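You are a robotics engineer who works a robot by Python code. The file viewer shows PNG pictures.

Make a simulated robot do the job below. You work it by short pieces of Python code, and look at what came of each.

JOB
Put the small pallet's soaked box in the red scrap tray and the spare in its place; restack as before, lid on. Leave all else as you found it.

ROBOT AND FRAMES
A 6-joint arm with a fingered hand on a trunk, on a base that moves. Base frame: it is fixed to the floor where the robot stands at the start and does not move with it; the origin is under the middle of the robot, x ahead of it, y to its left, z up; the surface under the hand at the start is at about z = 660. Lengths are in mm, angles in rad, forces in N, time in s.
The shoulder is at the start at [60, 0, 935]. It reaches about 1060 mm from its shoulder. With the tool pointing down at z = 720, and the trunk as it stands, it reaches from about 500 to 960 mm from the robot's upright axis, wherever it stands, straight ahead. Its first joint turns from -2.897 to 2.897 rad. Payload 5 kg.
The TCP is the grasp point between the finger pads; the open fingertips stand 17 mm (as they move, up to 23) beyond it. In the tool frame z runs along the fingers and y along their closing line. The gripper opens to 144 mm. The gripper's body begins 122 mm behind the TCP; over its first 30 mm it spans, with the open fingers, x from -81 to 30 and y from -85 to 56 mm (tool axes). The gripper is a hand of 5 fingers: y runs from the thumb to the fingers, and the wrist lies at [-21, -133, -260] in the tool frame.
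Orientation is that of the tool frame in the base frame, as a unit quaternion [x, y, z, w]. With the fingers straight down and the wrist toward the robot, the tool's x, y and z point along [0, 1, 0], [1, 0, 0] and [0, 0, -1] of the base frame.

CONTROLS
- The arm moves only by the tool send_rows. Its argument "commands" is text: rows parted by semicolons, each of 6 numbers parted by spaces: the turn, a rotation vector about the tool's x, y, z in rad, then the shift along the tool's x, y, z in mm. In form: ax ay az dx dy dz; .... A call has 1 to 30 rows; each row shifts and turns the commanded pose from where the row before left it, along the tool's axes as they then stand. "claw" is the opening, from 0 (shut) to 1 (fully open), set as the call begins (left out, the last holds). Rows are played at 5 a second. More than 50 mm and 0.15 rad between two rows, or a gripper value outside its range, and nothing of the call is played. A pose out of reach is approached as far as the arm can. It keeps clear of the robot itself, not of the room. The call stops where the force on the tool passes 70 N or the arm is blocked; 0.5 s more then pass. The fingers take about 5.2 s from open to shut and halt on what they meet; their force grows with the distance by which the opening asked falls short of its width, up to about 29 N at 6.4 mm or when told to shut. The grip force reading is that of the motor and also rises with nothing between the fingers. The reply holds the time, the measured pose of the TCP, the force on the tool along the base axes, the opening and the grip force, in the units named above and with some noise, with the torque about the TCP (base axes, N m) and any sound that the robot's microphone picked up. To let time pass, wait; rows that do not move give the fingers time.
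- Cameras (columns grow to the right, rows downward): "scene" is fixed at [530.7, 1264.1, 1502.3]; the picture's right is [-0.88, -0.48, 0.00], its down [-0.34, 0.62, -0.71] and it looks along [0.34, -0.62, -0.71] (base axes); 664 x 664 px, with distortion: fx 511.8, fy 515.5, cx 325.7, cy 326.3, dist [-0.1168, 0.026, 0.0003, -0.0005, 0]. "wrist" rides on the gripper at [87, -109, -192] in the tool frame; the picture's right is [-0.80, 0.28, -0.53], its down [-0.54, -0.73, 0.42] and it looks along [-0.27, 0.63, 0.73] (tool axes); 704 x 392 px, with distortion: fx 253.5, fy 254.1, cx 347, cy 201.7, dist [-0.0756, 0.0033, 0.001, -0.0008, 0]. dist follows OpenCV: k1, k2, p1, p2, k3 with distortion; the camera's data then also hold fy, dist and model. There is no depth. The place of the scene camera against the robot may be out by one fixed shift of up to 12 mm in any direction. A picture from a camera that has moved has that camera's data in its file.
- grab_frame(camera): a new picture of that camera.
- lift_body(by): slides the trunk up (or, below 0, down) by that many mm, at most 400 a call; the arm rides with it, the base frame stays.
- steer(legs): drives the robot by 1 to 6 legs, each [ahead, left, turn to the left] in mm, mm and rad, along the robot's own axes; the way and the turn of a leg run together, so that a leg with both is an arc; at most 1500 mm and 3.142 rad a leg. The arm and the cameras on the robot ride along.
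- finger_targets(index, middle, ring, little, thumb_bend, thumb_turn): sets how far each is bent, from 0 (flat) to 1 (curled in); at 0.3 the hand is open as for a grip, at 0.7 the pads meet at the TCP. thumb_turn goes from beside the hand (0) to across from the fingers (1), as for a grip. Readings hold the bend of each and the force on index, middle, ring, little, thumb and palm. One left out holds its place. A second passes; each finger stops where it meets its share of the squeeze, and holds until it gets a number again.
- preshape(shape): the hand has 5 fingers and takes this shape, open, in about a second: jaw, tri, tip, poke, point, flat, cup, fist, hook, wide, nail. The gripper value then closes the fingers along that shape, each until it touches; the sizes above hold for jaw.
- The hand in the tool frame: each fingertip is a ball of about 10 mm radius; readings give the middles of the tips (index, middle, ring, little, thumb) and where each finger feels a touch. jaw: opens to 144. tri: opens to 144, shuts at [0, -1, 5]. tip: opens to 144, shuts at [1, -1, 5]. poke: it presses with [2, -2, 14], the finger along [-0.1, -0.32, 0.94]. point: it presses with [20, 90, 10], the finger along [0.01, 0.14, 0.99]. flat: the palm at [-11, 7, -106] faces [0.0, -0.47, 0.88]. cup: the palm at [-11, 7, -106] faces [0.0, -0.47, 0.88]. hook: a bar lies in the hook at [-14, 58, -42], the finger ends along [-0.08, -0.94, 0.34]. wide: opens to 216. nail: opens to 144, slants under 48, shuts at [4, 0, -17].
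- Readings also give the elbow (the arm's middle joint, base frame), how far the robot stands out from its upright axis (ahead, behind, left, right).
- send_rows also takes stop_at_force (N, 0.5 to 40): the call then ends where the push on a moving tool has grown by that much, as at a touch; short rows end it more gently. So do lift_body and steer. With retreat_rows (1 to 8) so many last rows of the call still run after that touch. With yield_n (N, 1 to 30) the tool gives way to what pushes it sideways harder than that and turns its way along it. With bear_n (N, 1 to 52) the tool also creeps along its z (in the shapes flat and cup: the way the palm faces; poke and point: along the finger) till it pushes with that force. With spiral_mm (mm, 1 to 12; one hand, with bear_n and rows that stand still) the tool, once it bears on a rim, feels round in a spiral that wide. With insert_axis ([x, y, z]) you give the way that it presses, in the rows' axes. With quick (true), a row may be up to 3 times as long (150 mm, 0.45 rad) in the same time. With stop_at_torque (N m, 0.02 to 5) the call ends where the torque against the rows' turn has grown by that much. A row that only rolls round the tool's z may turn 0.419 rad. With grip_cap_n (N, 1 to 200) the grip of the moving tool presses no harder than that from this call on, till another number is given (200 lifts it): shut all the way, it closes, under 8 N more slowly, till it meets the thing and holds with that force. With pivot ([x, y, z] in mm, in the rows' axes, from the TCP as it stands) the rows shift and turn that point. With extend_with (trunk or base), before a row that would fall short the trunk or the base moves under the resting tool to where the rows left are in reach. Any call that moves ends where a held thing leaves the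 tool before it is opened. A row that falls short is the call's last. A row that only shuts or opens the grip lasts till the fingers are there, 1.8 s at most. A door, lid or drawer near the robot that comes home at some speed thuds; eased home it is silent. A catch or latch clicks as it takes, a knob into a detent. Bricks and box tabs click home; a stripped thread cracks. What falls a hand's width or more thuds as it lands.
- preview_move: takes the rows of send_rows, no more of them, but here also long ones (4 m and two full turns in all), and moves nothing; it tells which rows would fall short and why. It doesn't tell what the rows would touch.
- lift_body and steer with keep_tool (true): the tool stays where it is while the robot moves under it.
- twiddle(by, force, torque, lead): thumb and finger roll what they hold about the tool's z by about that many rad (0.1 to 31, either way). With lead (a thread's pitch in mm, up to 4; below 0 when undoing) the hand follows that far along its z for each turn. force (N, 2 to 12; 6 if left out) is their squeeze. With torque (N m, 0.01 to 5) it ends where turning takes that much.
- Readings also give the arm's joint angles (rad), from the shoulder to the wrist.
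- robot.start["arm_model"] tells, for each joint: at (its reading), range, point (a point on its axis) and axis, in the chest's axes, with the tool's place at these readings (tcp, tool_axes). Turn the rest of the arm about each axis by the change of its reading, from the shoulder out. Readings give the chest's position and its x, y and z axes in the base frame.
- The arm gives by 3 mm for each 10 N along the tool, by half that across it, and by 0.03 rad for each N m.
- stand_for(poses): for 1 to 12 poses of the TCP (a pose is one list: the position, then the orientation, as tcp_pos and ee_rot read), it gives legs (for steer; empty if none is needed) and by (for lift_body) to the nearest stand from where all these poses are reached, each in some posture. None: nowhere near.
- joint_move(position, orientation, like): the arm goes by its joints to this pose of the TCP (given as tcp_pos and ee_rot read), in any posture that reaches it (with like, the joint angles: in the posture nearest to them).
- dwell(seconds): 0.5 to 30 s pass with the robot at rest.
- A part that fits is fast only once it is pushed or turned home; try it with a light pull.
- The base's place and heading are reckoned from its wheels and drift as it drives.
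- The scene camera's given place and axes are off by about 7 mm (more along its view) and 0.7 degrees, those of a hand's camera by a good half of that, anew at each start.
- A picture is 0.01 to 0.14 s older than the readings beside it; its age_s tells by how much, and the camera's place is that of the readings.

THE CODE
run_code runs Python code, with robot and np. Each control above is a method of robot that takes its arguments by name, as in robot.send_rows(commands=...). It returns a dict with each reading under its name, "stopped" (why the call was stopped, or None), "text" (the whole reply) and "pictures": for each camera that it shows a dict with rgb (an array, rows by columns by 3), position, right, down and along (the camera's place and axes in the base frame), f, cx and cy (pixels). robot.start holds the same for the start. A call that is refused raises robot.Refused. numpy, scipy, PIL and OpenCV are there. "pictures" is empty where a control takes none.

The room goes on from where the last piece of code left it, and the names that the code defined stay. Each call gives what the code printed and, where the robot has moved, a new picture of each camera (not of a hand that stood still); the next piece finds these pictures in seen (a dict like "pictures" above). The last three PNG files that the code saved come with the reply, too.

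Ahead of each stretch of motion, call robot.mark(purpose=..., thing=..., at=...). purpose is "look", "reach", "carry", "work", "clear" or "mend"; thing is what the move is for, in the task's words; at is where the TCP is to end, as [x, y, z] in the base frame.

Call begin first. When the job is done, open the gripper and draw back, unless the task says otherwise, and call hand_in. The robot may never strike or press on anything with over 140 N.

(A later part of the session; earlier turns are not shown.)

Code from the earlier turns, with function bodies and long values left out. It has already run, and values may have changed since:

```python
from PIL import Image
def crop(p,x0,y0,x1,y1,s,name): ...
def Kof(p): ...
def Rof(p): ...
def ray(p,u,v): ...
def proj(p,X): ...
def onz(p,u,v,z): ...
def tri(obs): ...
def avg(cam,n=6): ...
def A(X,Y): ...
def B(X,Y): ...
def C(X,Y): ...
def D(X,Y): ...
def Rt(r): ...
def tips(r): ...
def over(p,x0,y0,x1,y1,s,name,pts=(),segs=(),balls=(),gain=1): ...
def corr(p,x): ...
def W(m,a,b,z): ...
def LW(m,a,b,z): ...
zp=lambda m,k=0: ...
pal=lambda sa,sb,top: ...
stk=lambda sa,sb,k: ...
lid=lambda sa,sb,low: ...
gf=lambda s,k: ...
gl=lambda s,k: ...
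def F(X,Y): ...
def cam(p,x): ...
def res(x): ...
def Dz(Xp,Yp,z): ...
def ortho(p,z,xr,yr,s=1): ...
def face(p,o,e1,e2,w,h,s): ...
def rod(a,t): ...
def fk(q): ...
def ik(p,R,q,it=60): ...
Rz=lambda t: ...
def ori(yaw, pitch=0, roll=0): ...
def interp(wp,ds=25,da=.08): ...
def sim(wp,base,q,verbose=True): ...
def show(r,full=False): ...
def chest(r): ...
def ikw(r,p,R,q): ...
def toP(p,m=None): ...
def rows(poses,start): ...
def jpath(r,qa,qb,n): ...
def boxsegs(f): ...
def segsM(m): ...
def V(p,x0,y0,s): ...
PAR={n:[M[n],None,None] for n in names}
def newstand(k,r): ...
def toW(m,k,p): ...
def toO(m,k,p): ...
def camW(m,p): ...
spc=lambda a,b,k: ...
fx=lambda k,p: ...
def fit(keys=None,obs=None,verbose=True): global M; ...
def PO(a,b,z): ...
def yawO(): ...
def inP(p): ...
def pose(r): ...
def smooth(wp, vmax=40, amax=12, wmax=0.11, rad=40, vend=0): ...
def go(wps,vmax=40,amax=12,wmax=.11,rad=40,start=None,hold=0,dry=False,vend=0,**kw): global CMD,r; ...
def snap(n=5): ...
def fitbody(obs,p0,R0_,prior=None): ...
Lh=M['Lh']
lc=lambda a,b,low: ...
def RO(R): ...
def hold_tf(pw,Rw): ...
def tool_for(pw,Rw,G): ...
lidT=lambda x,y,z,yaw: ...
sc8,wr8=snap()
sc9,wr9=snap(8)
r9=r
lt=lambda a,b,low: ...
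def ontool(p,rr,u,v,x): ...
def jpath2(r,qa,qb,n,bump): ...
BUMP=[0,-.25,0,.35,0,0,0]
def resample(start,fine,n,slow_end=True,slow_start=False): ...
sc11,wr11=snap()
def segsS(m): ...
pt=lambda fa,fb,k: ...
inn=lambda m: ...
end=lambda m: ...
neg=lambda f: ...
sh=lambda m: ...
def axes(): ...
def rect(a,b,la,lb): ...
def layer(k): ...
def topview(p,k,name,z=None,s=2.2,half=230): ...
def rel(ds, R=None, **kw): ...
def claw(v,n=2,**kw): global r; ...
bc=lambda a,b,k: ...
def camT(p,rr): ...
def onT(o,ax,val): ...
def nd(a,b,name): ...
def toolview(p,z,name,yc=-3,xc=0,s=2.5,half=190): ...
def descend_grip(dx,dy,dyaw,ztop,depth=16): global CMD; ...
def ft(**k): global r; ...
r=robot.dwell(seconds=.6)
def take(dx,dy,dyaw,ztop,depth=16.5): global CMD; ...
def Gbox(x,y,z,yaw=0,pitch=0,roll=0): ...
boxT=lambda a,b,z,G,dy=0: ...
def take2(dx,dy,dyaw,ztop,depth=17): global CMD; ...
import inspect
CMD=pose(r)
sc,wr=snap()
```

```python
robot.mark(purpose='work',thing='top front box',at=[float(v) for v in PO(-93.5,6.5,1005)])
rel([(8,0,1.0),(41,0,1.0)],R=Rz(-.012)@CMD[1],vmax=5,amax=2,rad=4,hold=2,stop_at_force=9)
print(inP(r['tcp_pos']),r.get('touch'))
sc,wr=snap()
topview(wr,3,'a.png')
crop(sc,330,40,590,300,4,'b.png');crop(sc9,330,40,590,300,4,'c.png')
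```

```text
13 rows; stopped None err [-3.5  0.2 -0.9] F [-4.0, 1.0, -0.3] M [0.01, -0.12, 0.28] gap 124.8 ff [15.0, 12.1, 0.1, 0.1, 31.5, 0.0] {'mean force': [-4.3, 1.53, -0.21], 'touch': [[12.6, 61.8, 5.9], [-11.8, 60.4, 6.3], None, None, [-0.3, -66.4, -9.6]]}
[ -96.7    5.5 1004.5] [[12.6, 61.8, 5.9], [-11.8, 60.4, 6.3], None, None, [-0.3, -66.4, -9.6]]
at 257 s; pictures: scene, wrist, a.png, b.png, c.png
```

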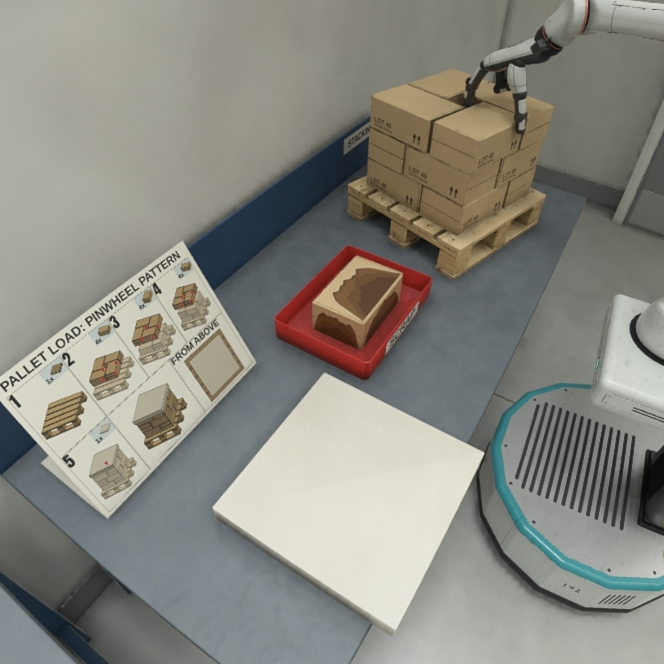

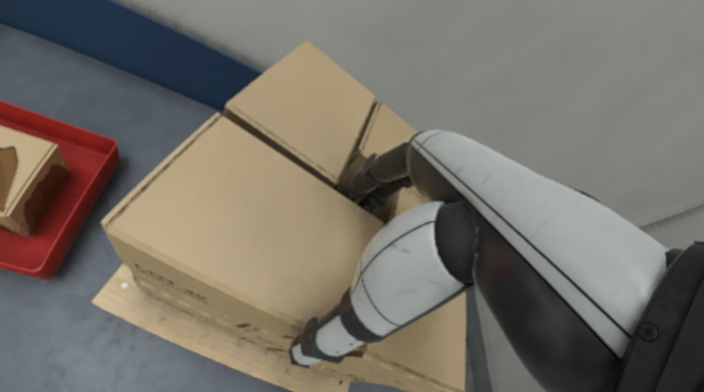

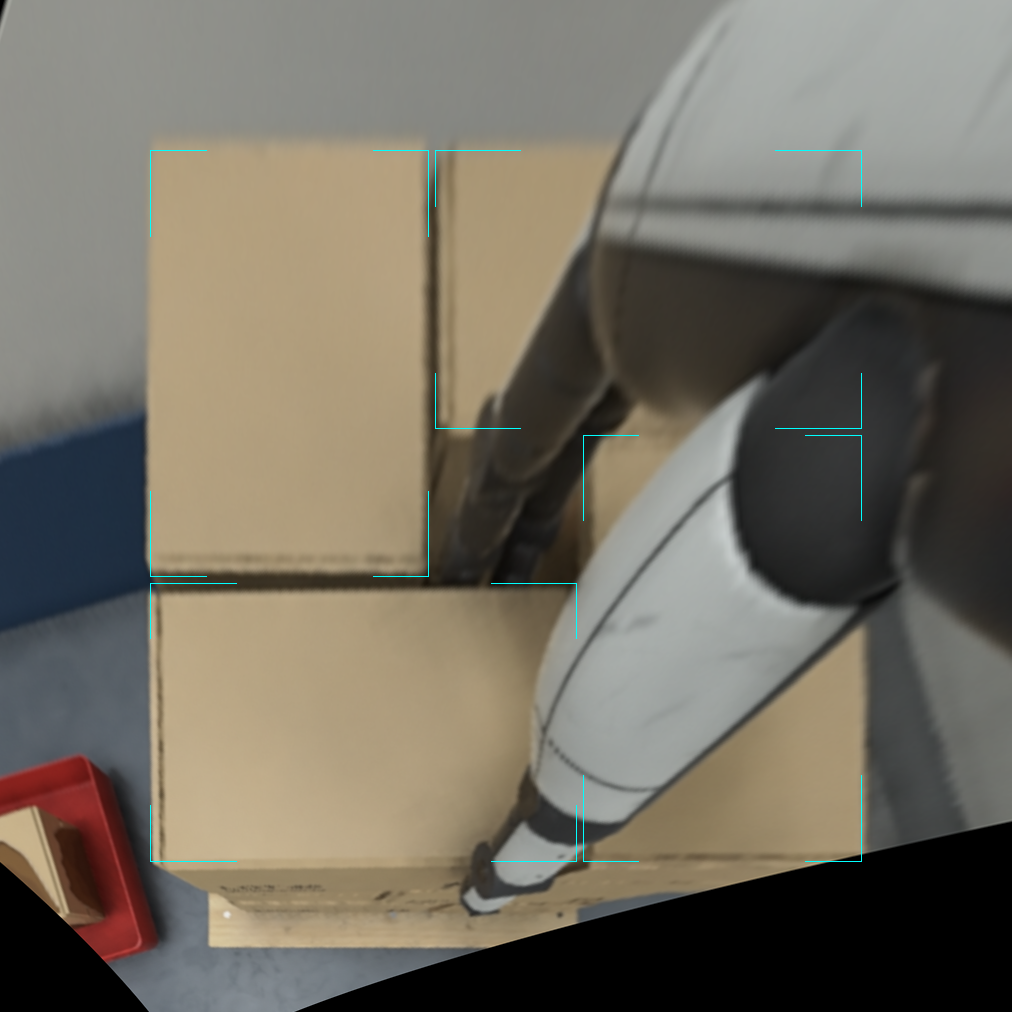

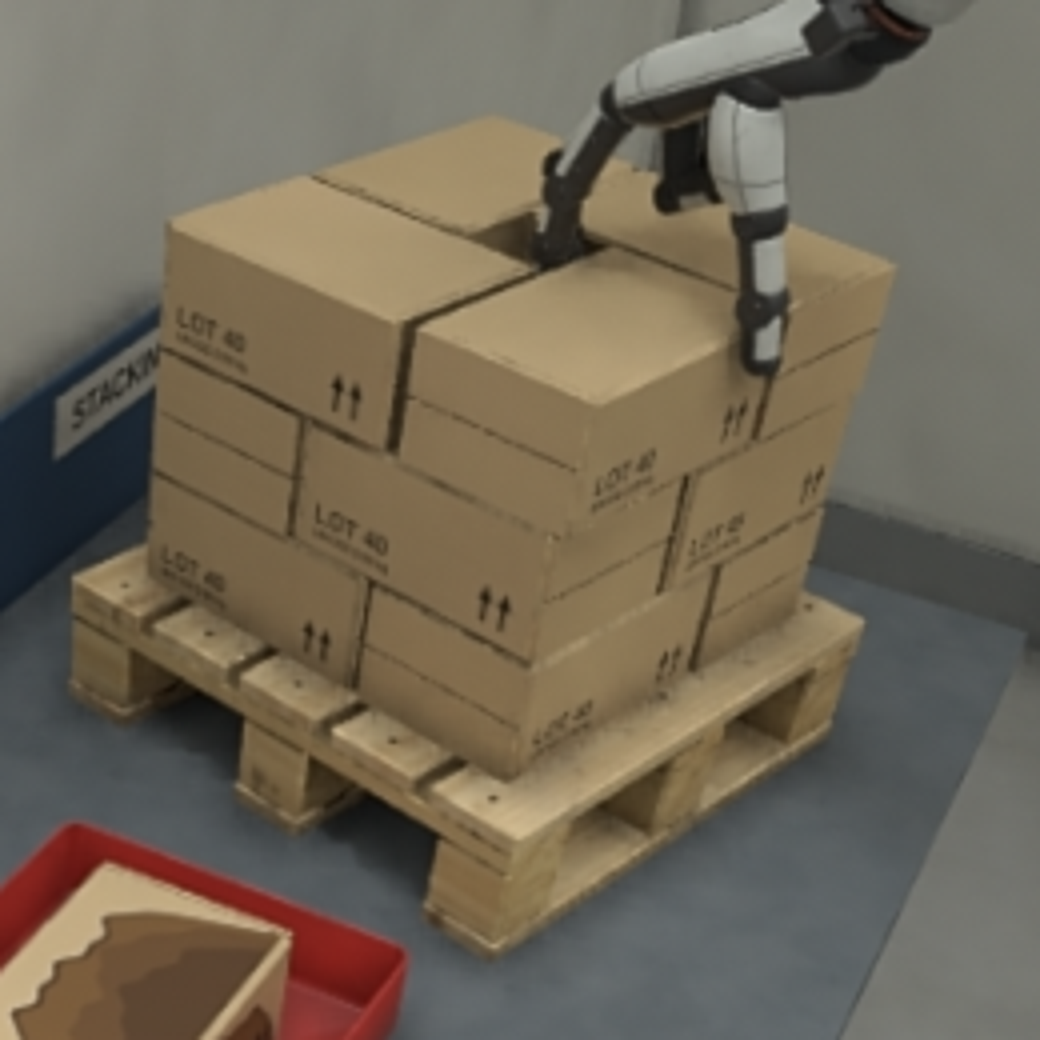

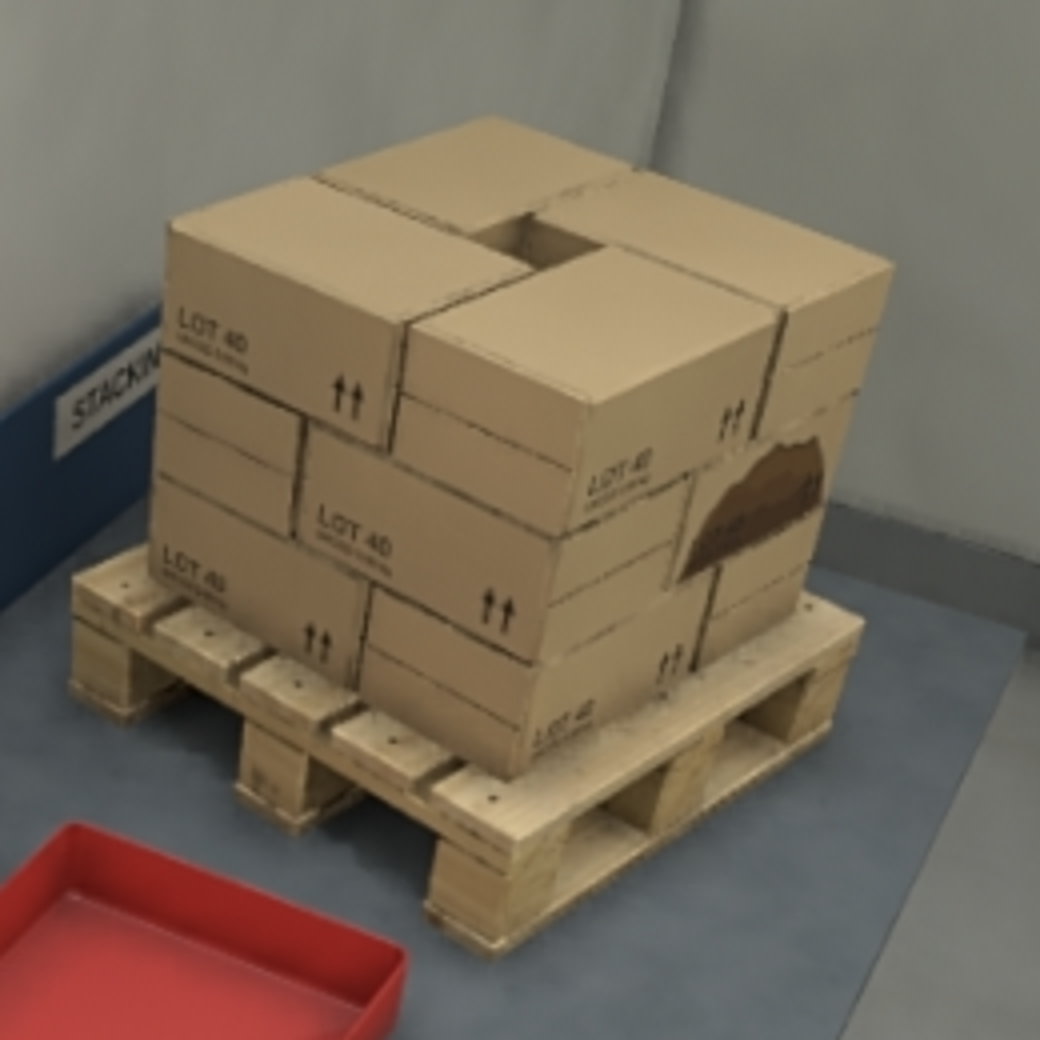

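```python
rel([(1.5,0,0.5)],R=Rz(-.015)@CMD[1],vmax=1,amax=1,rad=1,hold=1,stop_at_force=7)
print(inP(r['tcp_pos']),r.get('touch'))
sc,wr=snap()
topview(wr,3,'a.png')
crop(sc,330,40,590,300,4,'b.png')
```

```text
4 rows; stopped None err [-3.   0.8 -0.1] F [-2.8, 1.3, -1.9] M [-0.01, -0.1, 0.24] gap 124.8 ff [15.4, 12.6, 0.0, 0.1, 30.6, 0.1] {'touch': [[12.3, 61.0, 5.4], [-12.2, 60.7, 5.8], None, None, [-1.0, -66.1, -8.9]]}
[ -94.9    6.2 1005.8] [[12.3, 61.0, 5.4], [-12.2, 60.7, 5.8], None, None, [-1.0, -66.1, -8.9]]
at 259 s; pictures: scene, wrist, a.png, b.png
```

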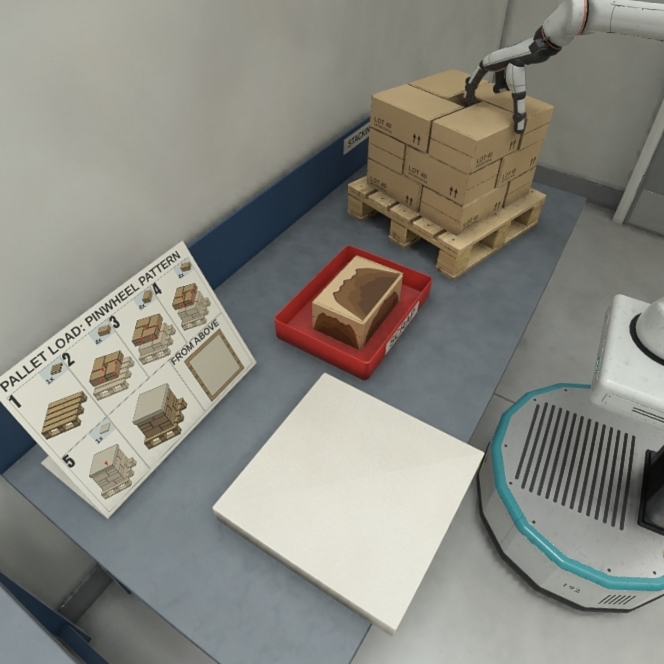

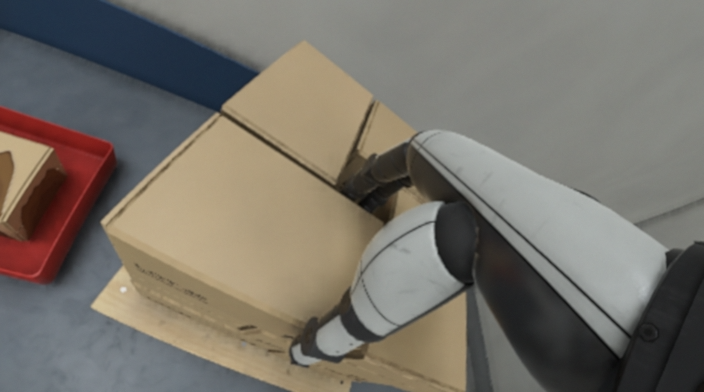

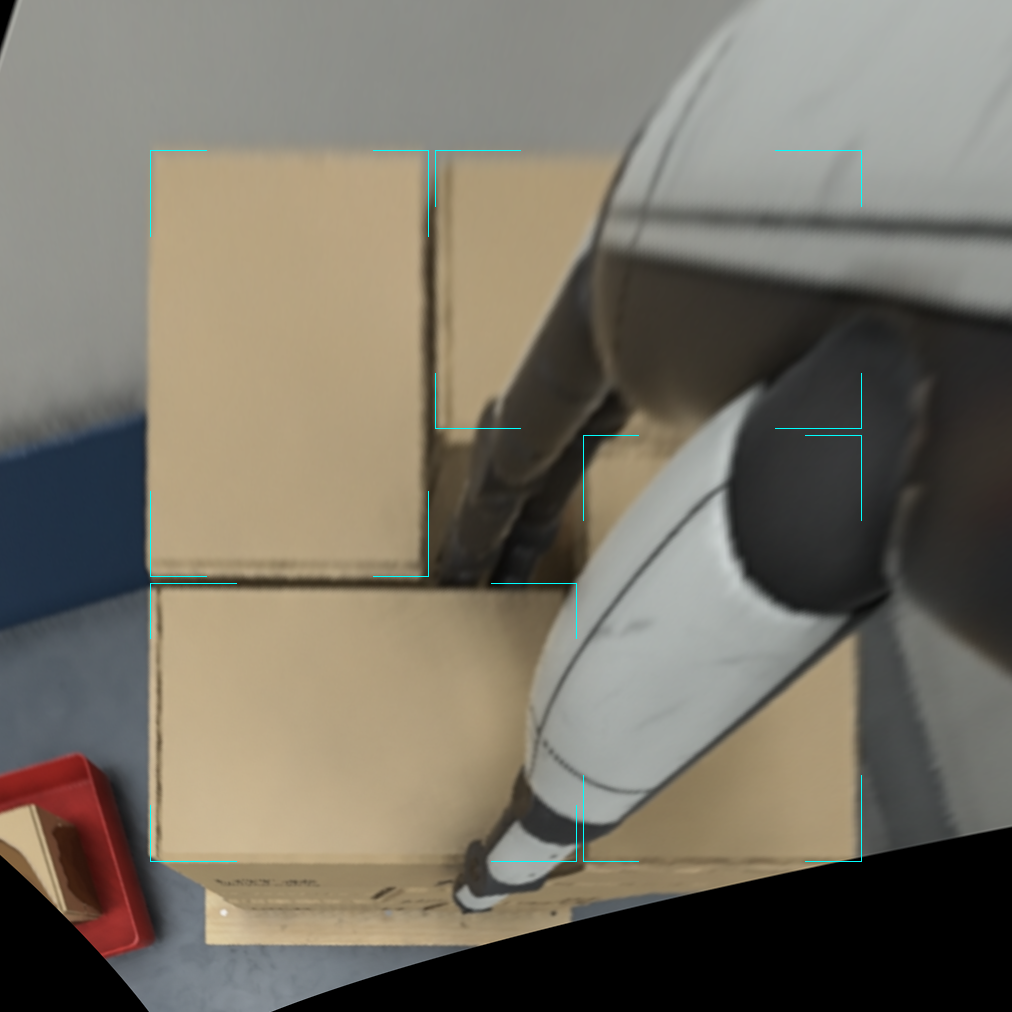

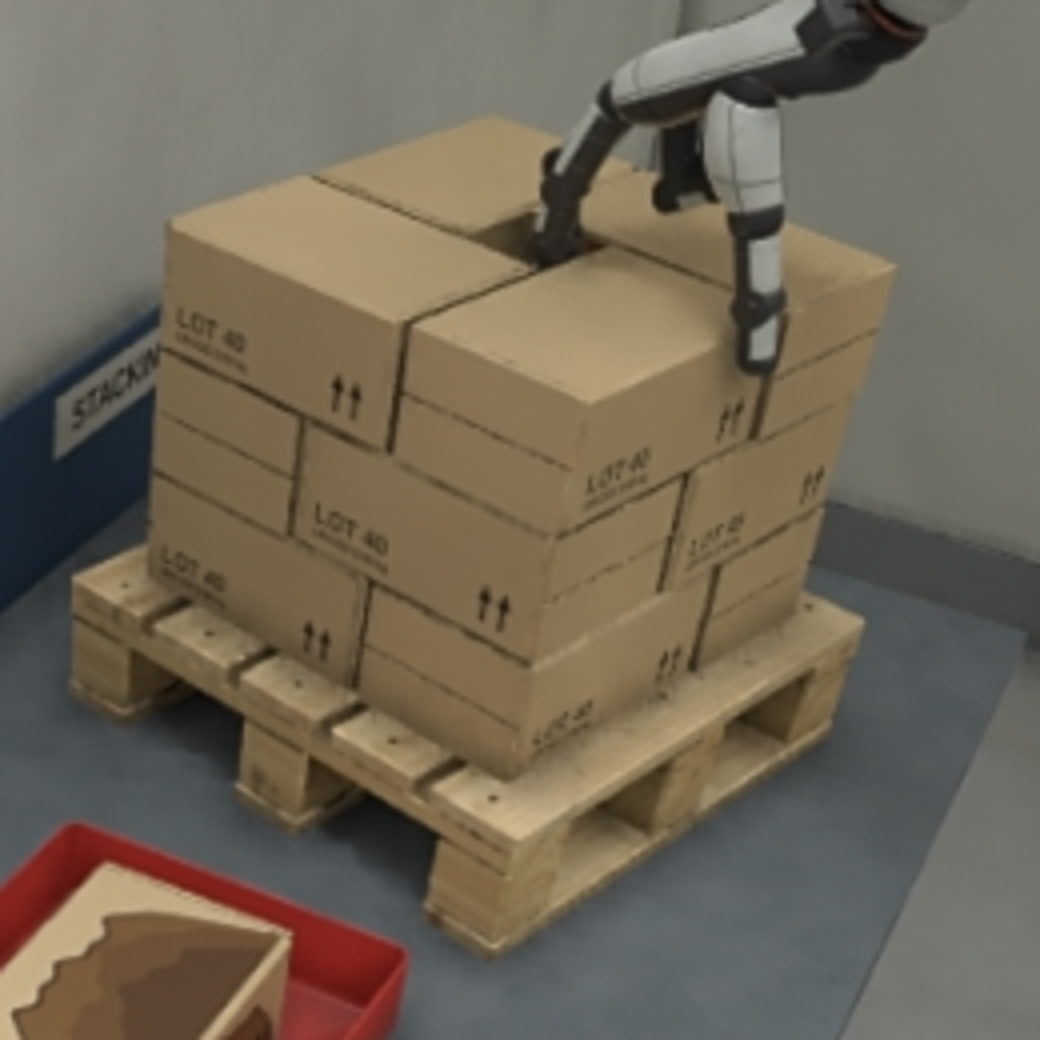

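```python
robot.mark(purpose='clear',thing='top front box',at=[float(v) for v in PO(-90,6,1075)])
ft(thumb_bend=.2,middle=.33)
p_,R_=CMD; E_=Rz(yawO())
tgt=(p_+E_@np.array([2,0,70]),R_)
rel([(2,0,2),(2,0,70)],vmax=16,amax=4,rad=3)
if r['stopped']: go([tgt],vmax=20,amax=6)
print(inP(r['tcp_pos']))
sc,wr=snap(); sc40,wr40=sc,wr
topview(wr,3,'a.png')
crop(sc,330,40,590,300,4,'b.png'); nd(sc,sc9,'c.png')
```

```text
ft {'thumb_bend': 0.2, 'middle': 0.33} bend [0.37, 0.33, 1.0, 1.0, 0.23, 0.98] tips [[12.4, 68.7, 5.0], [-12.1, 75.4, 5.8], [-4.0, -94.2, -2.2]] ff [1.2, 0.0, 0.0, 0.0, 0.0, 0.0] grip 0.7 F [0.7, 0.2, -0.5] touch [[11.7, 60.8, 4.9], None, None, None, None] fingers [ -93.2    7.  1006.8]
9 rows; stopped None err [-2.   0.7 -0.5] F [-0.5, 0.0, -0.7] M [-0.02, -0.01, -0.02] gap 147.0 ff [0.0, 0.0, 0.0, 0.0, 0.1, 0.0] {}
[ -91.9    6.6 1075.4]
at 262 s; pictures: scene, wrist, a.png, b.png, c.png
```

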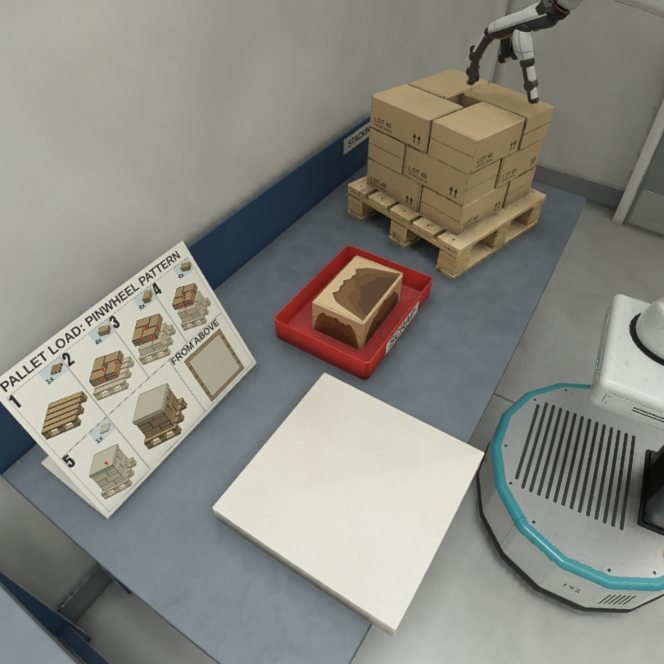

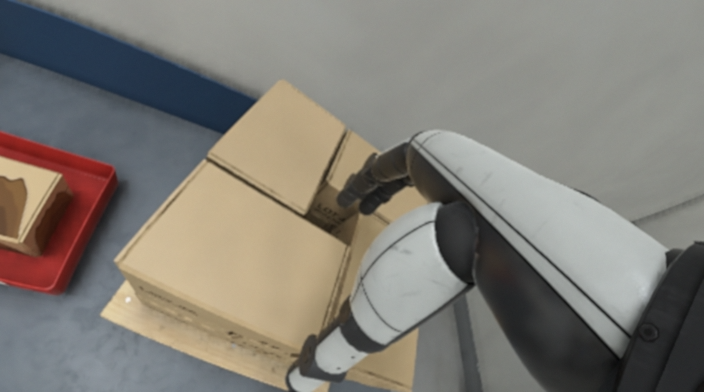

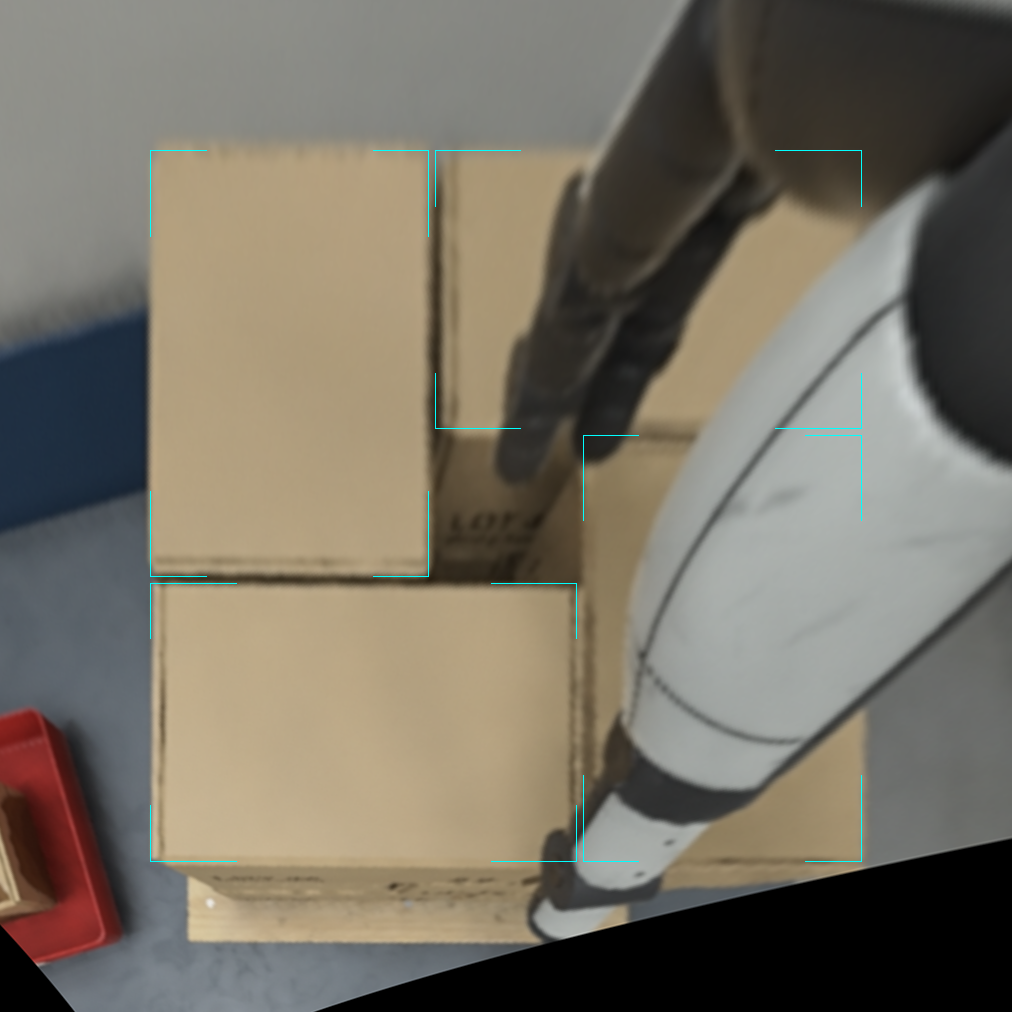

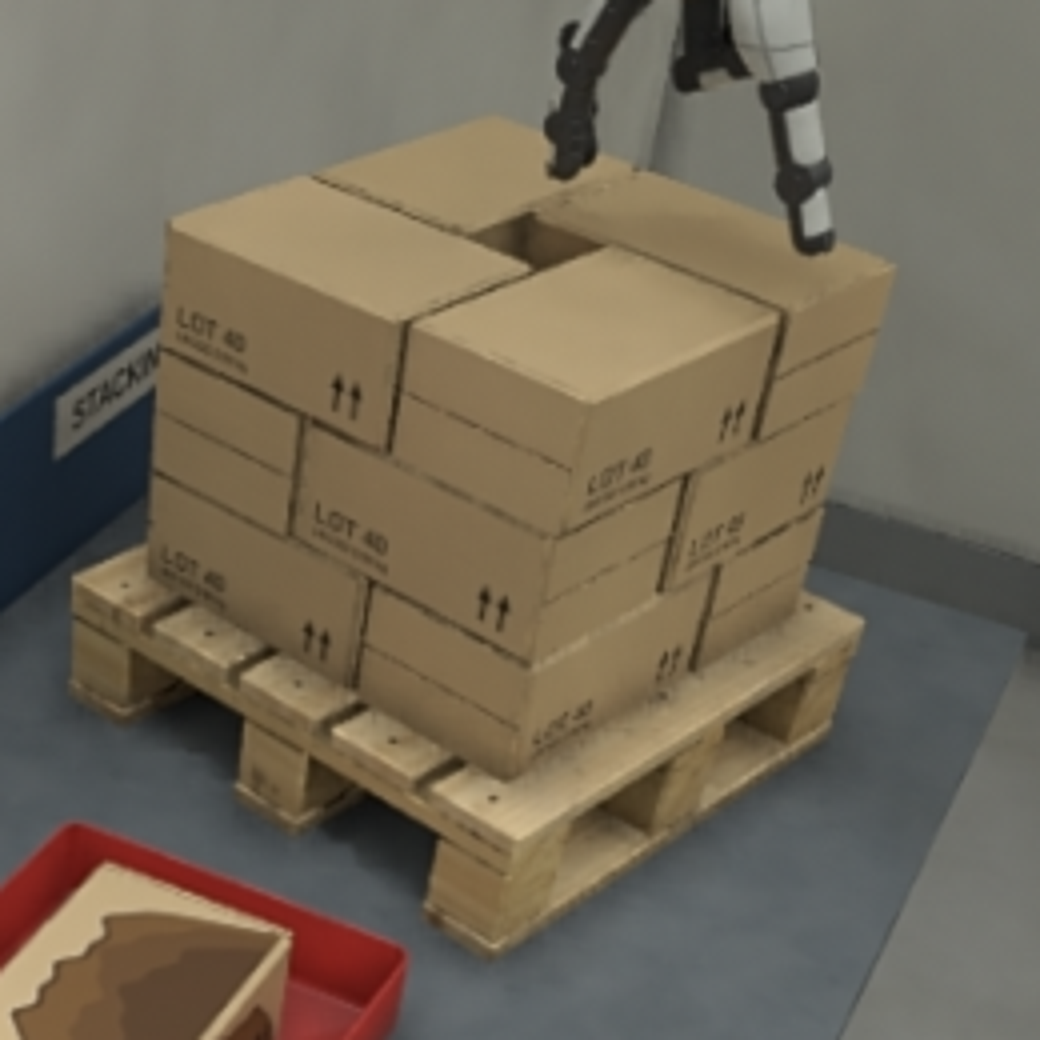

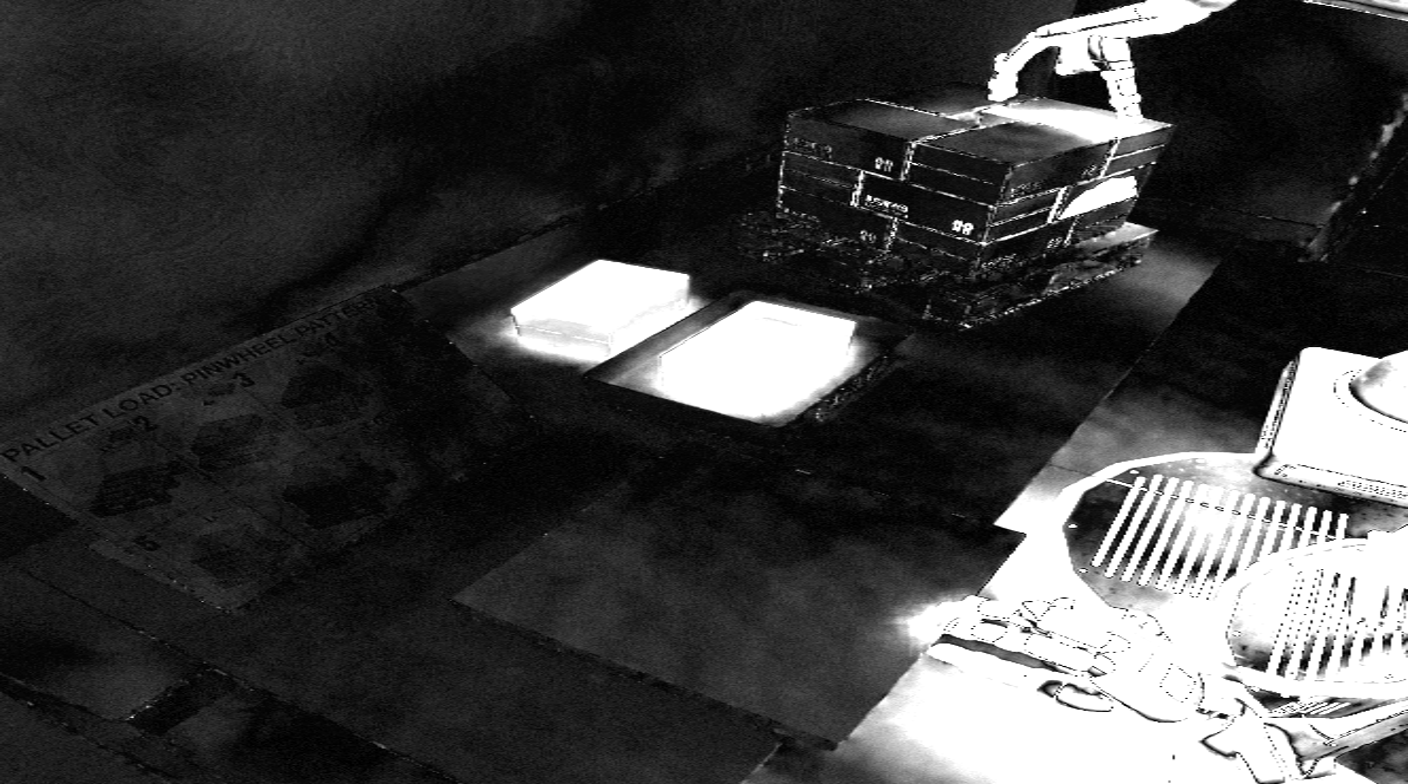

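```python
print(r['robot x, y, heading'],r9['robot x, y, heading'],r9['tcp_pos'],r9['joint angles'],r9['chest position'])
robot.mark(purpose='reach',thing='lid',at=[518,881,686])
r=robot.steer(legs=[[-254,165,0]]); show(r)
ST=3; newstand(3,r)
for n,v in(('dx3',-2),('dy3',.8),('dt3',.014)): PAR[n][0]=PAR[n][1]=v
M={n:v[0] for n,v in PAR.items()}
sc,wr=snap(); sc41,wr41=sc,wr
over(camW(M,wr),0,0,704,392,2,'a.png',segs=segsM(M))
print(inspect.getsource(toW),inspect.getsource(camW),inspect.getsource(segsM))
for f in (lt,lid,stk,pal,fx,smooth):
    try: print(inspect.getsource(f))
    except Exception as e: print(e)
print({k:round(float(v),4) for k,v in M.items()})
```

```text
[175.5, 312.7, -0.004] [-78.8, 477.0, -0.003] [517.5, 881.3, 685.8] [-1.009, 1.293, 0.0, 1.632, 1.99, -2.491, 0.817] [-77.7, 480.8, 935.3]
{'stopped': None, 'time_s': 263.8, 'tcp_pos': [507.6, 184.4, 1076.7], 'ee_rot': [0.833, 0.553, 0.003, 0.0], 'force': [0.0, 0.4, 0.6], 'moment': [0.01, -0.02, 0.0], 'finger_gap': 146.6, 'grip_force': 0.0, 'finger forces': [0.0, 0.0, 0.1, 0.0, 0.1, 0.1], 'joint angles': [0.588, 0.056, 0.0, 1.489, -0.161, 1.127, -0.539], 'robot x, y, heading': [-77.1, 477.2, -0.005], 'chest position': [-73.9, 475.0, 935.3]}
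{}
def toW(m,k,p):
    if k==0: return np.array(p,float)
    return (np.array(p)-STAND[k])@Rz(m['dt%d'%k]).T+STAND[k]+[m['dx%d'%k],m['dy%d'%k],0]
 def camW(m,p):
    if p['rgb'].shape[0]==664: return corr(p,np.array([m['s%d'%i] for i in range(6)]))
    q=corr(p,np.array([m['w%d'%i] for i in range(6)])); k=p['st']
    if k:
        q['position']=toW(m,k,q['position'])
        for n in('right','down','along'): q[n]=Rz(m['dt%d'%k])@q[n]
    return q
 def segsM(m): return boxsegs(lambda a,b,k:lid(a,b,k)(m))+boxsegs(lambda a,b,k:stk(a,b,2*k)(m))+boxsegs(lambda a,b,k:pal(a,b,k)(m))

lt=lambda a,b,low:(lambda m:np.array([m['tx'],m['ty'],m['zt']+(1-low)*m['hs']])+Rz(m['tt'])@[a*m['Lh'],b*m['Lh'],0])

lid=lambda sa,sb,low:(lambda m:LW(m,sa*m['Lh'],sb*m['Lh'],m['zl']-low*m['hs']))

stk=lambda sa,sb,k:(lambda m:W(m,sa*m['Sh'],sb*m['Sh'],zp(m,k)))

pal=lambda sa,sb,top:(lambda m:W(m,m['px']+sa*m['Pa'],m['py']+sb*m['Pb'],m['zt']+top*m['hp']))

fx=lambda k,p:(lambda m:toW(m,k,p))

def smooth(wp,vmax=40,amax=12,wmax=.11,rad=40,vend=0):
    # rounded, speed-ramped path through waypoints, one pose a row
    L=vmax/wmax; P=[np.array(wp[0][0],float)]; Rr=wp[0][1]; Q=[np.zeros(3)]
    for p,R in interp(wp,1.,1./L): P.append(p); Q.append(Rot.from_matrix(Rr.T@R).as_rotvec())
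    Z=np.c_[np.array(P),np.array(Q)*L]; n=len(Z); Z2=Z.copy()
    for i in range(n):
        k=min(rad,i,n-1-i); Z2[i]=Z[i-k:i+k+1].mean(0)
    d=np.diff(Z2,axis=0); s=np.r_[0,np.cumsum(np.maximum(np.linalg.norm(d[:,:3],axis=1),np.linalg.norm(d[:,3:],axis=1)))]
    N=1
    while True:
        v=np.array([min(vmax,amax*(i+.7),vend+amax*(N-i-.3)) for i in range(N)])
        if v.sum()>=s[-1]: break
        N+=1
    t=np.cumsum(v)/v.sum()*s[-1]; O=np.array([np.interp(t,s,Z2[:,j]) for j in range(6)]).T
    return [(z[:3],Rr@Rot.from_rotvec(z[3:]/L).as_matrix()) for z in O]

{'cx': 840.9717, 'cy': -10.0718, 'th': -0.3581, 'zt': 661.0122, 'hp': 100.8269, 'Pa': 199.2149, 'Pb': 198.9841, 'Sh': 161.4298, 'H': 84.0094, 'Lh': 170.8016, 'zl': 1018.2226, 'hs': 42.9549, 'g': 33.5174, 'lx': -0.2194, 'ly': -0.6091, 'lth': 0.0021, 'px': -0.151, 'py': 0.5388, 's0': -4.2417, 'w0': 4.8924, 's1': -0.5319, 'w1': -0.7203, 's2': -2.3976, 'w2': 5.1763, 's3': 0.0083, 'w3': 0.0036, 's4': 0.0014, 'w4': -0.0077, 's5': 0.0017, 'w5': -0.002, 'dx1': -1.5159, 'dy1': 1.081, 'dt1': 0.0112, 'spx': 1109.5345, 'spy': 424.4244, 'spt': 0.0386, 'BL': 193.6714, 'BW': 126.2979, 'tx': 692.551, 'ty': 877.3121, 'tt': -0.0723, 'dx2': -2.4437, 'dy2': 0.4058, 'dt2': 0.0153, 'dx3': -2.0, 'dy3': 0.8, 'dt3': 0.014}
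at 264 s; pictures: scene, wrist, a.png
```

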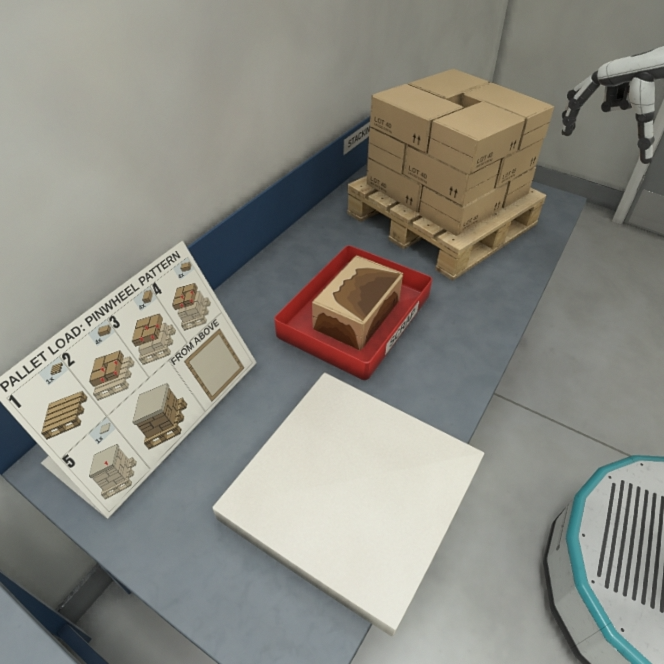

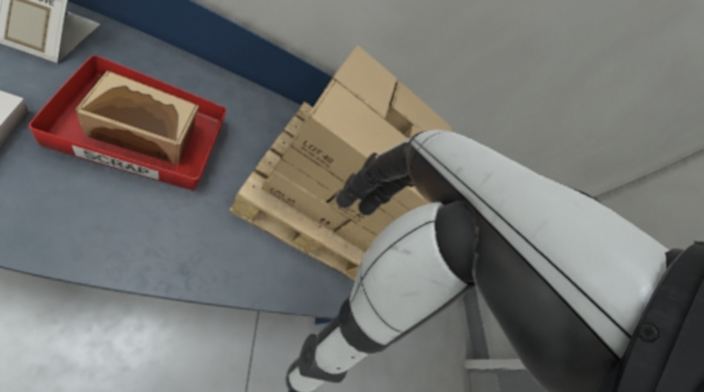

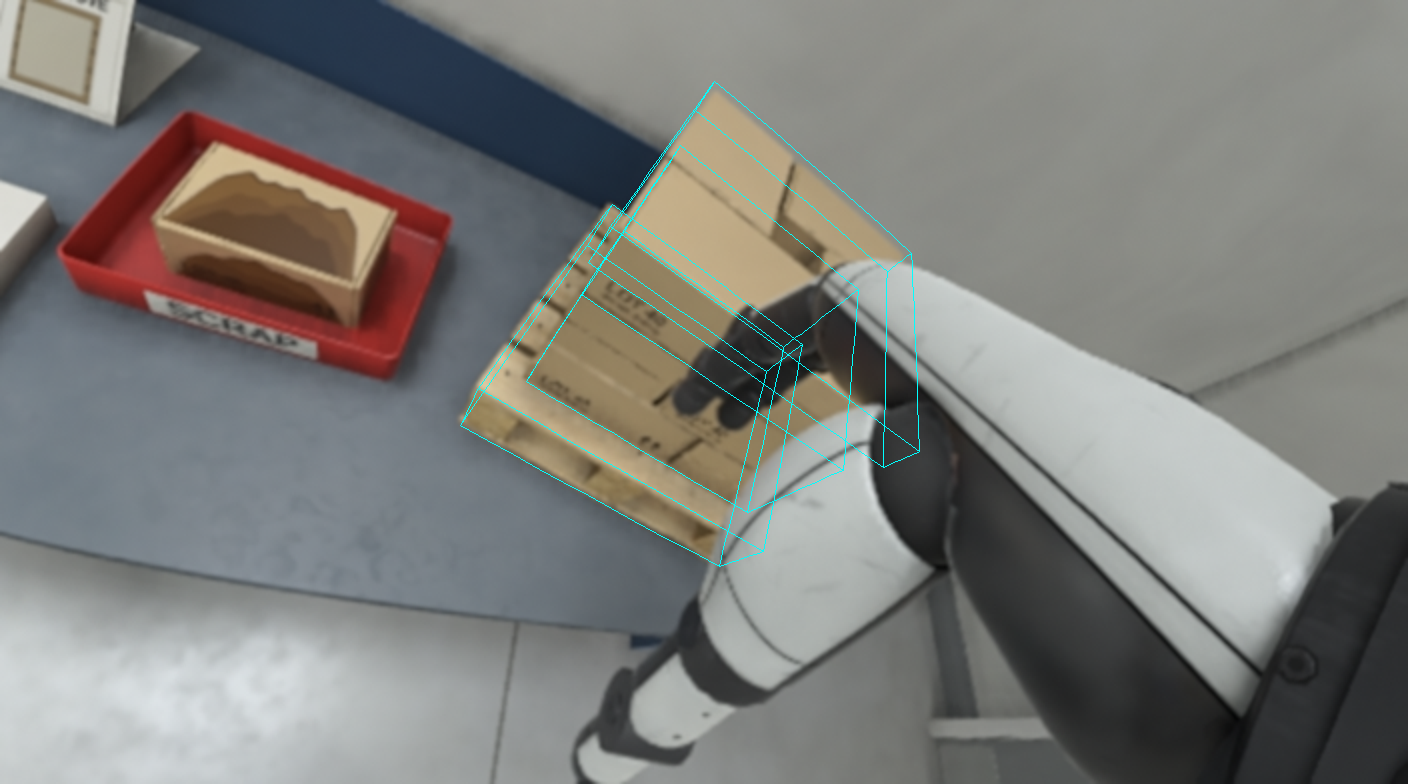

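```python
qa=np.array(r['joint angles']); print(qa,BUMP)
def LT(a,b,z): return toO(M,ST,np.array([M['tx'],M['ty'],z])+Rz(M['tt'])@[a,b,0])
yl=M['tt']-M['dt3']
ppre=LT(-Lh-42,0,690); Rpre=ori(yl,np.radians(79))
print(ppre, ikw(r,ppre,Rpre,np.array(r9['joint angles'])))
pb=np.array([470,850,780.]); Rb=ori(yl+.06,np.radians(74))
o=ikw(r,pb,Rb,np.array([-0.9,0.7,0,2.3,1.6,-2.2,0.6])); print(o)
qb=o[0] if isinstance(o,tuple) else o
fine=jpath2(r,qa,qb,600,BUMP)
fine+=list(interp([fine[-1],(ppre,Rpre)],1.,.003))
ps=resample(pose(r),fine,26,slow_start=True)
for p,R in ps: print(p,R[:,2])
print(robot.preview_move(commands=rows(ps,pose(r)))['text'])
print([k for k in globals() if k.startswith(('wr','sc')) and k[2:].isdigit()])
Image.fromarray(wr9['rgb']).resize((1408,784)).save('a.png')
Image.fromarray(wr8['rgb']).resize((1408,784)).save('b.png')
crop(sc8,330,400,664,664,4,'c.png')
```

```text
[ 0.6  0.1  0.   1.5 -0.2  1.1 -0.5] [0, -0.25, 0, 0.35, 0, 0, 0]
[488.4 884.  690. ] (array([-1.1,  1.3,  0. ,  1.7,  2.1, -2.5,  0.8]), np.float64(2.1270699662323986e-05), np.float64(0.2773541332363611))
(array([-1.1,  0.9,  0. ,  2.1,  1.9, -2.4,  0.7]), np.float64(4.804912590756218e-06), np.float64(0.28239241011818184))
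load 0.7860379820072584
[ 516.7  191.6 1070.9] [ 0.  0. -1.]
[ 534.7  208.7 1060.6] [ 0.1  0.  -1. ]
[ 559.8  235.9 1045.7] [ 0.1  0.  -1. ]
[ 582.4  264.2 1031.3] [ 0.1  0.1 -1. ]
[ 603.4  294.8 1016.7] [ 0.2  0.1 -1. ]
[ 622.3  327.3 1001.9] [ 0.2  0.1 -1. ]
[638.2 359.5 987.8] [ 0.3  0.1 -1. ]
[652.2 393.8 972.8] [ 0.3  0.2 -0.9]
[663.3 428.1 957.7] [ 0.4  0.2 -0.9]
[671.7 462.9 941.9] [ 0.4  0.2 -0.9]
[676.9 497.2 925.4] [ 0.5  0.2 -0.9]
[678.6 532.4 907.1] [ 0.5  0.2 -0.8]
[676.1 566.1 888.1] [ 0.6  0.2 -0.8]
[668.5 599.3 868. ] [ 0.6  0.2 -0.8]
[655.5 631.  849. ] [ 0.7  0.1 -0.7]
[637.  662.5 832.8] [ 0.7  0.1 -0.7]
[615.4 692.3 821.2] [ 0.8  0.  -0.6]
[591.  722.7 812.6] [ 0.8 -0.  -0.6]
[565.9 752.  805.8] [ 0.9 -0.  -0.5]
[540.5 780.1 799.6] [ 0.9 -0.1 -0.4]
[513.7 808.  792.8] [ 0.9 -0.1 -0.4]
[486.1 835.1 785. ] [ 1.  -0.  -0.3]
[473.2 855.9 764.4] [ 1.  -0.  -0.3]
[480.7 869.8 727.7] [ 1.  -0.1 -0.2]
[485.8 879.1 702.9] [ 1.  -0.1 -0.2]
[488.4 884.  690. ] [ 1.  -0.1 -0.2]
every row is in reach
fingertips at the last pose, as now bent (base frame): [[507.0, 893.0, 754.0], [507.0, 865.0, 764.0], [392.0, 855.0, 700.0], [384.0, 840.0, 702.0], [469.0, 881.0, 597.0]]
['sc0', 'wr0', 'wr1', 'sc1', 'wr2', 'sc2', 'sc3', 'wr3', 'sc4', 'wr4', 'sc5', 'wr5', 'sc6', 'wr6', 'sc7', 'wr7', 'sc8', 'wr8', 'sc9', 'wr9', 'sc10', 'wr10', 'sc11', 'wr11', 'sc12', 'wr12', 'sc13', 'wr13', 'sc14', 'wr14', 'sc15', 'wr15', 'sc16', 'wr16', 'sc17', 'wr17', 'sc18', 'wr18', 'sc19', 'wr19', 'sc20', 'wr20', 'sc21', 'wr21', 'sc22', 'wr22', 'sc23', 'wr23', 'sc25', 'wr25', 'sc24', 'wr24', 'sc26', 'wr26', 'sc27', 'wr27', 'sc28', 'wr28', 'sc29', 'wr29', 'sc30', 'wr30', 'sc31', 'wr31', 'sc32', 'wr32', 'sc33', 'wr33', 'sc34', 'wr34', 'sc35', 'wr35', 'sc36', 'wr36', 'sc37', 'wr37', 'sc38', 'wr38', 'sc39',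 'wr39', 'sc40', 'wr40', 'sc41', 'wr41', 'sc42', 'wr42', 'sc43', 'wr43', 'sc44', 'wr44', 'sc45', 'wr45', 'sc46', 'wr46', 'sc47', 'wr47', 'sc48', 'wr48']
at 264 s; pictures: scene, wrist, a.png, b.png, c.png
```

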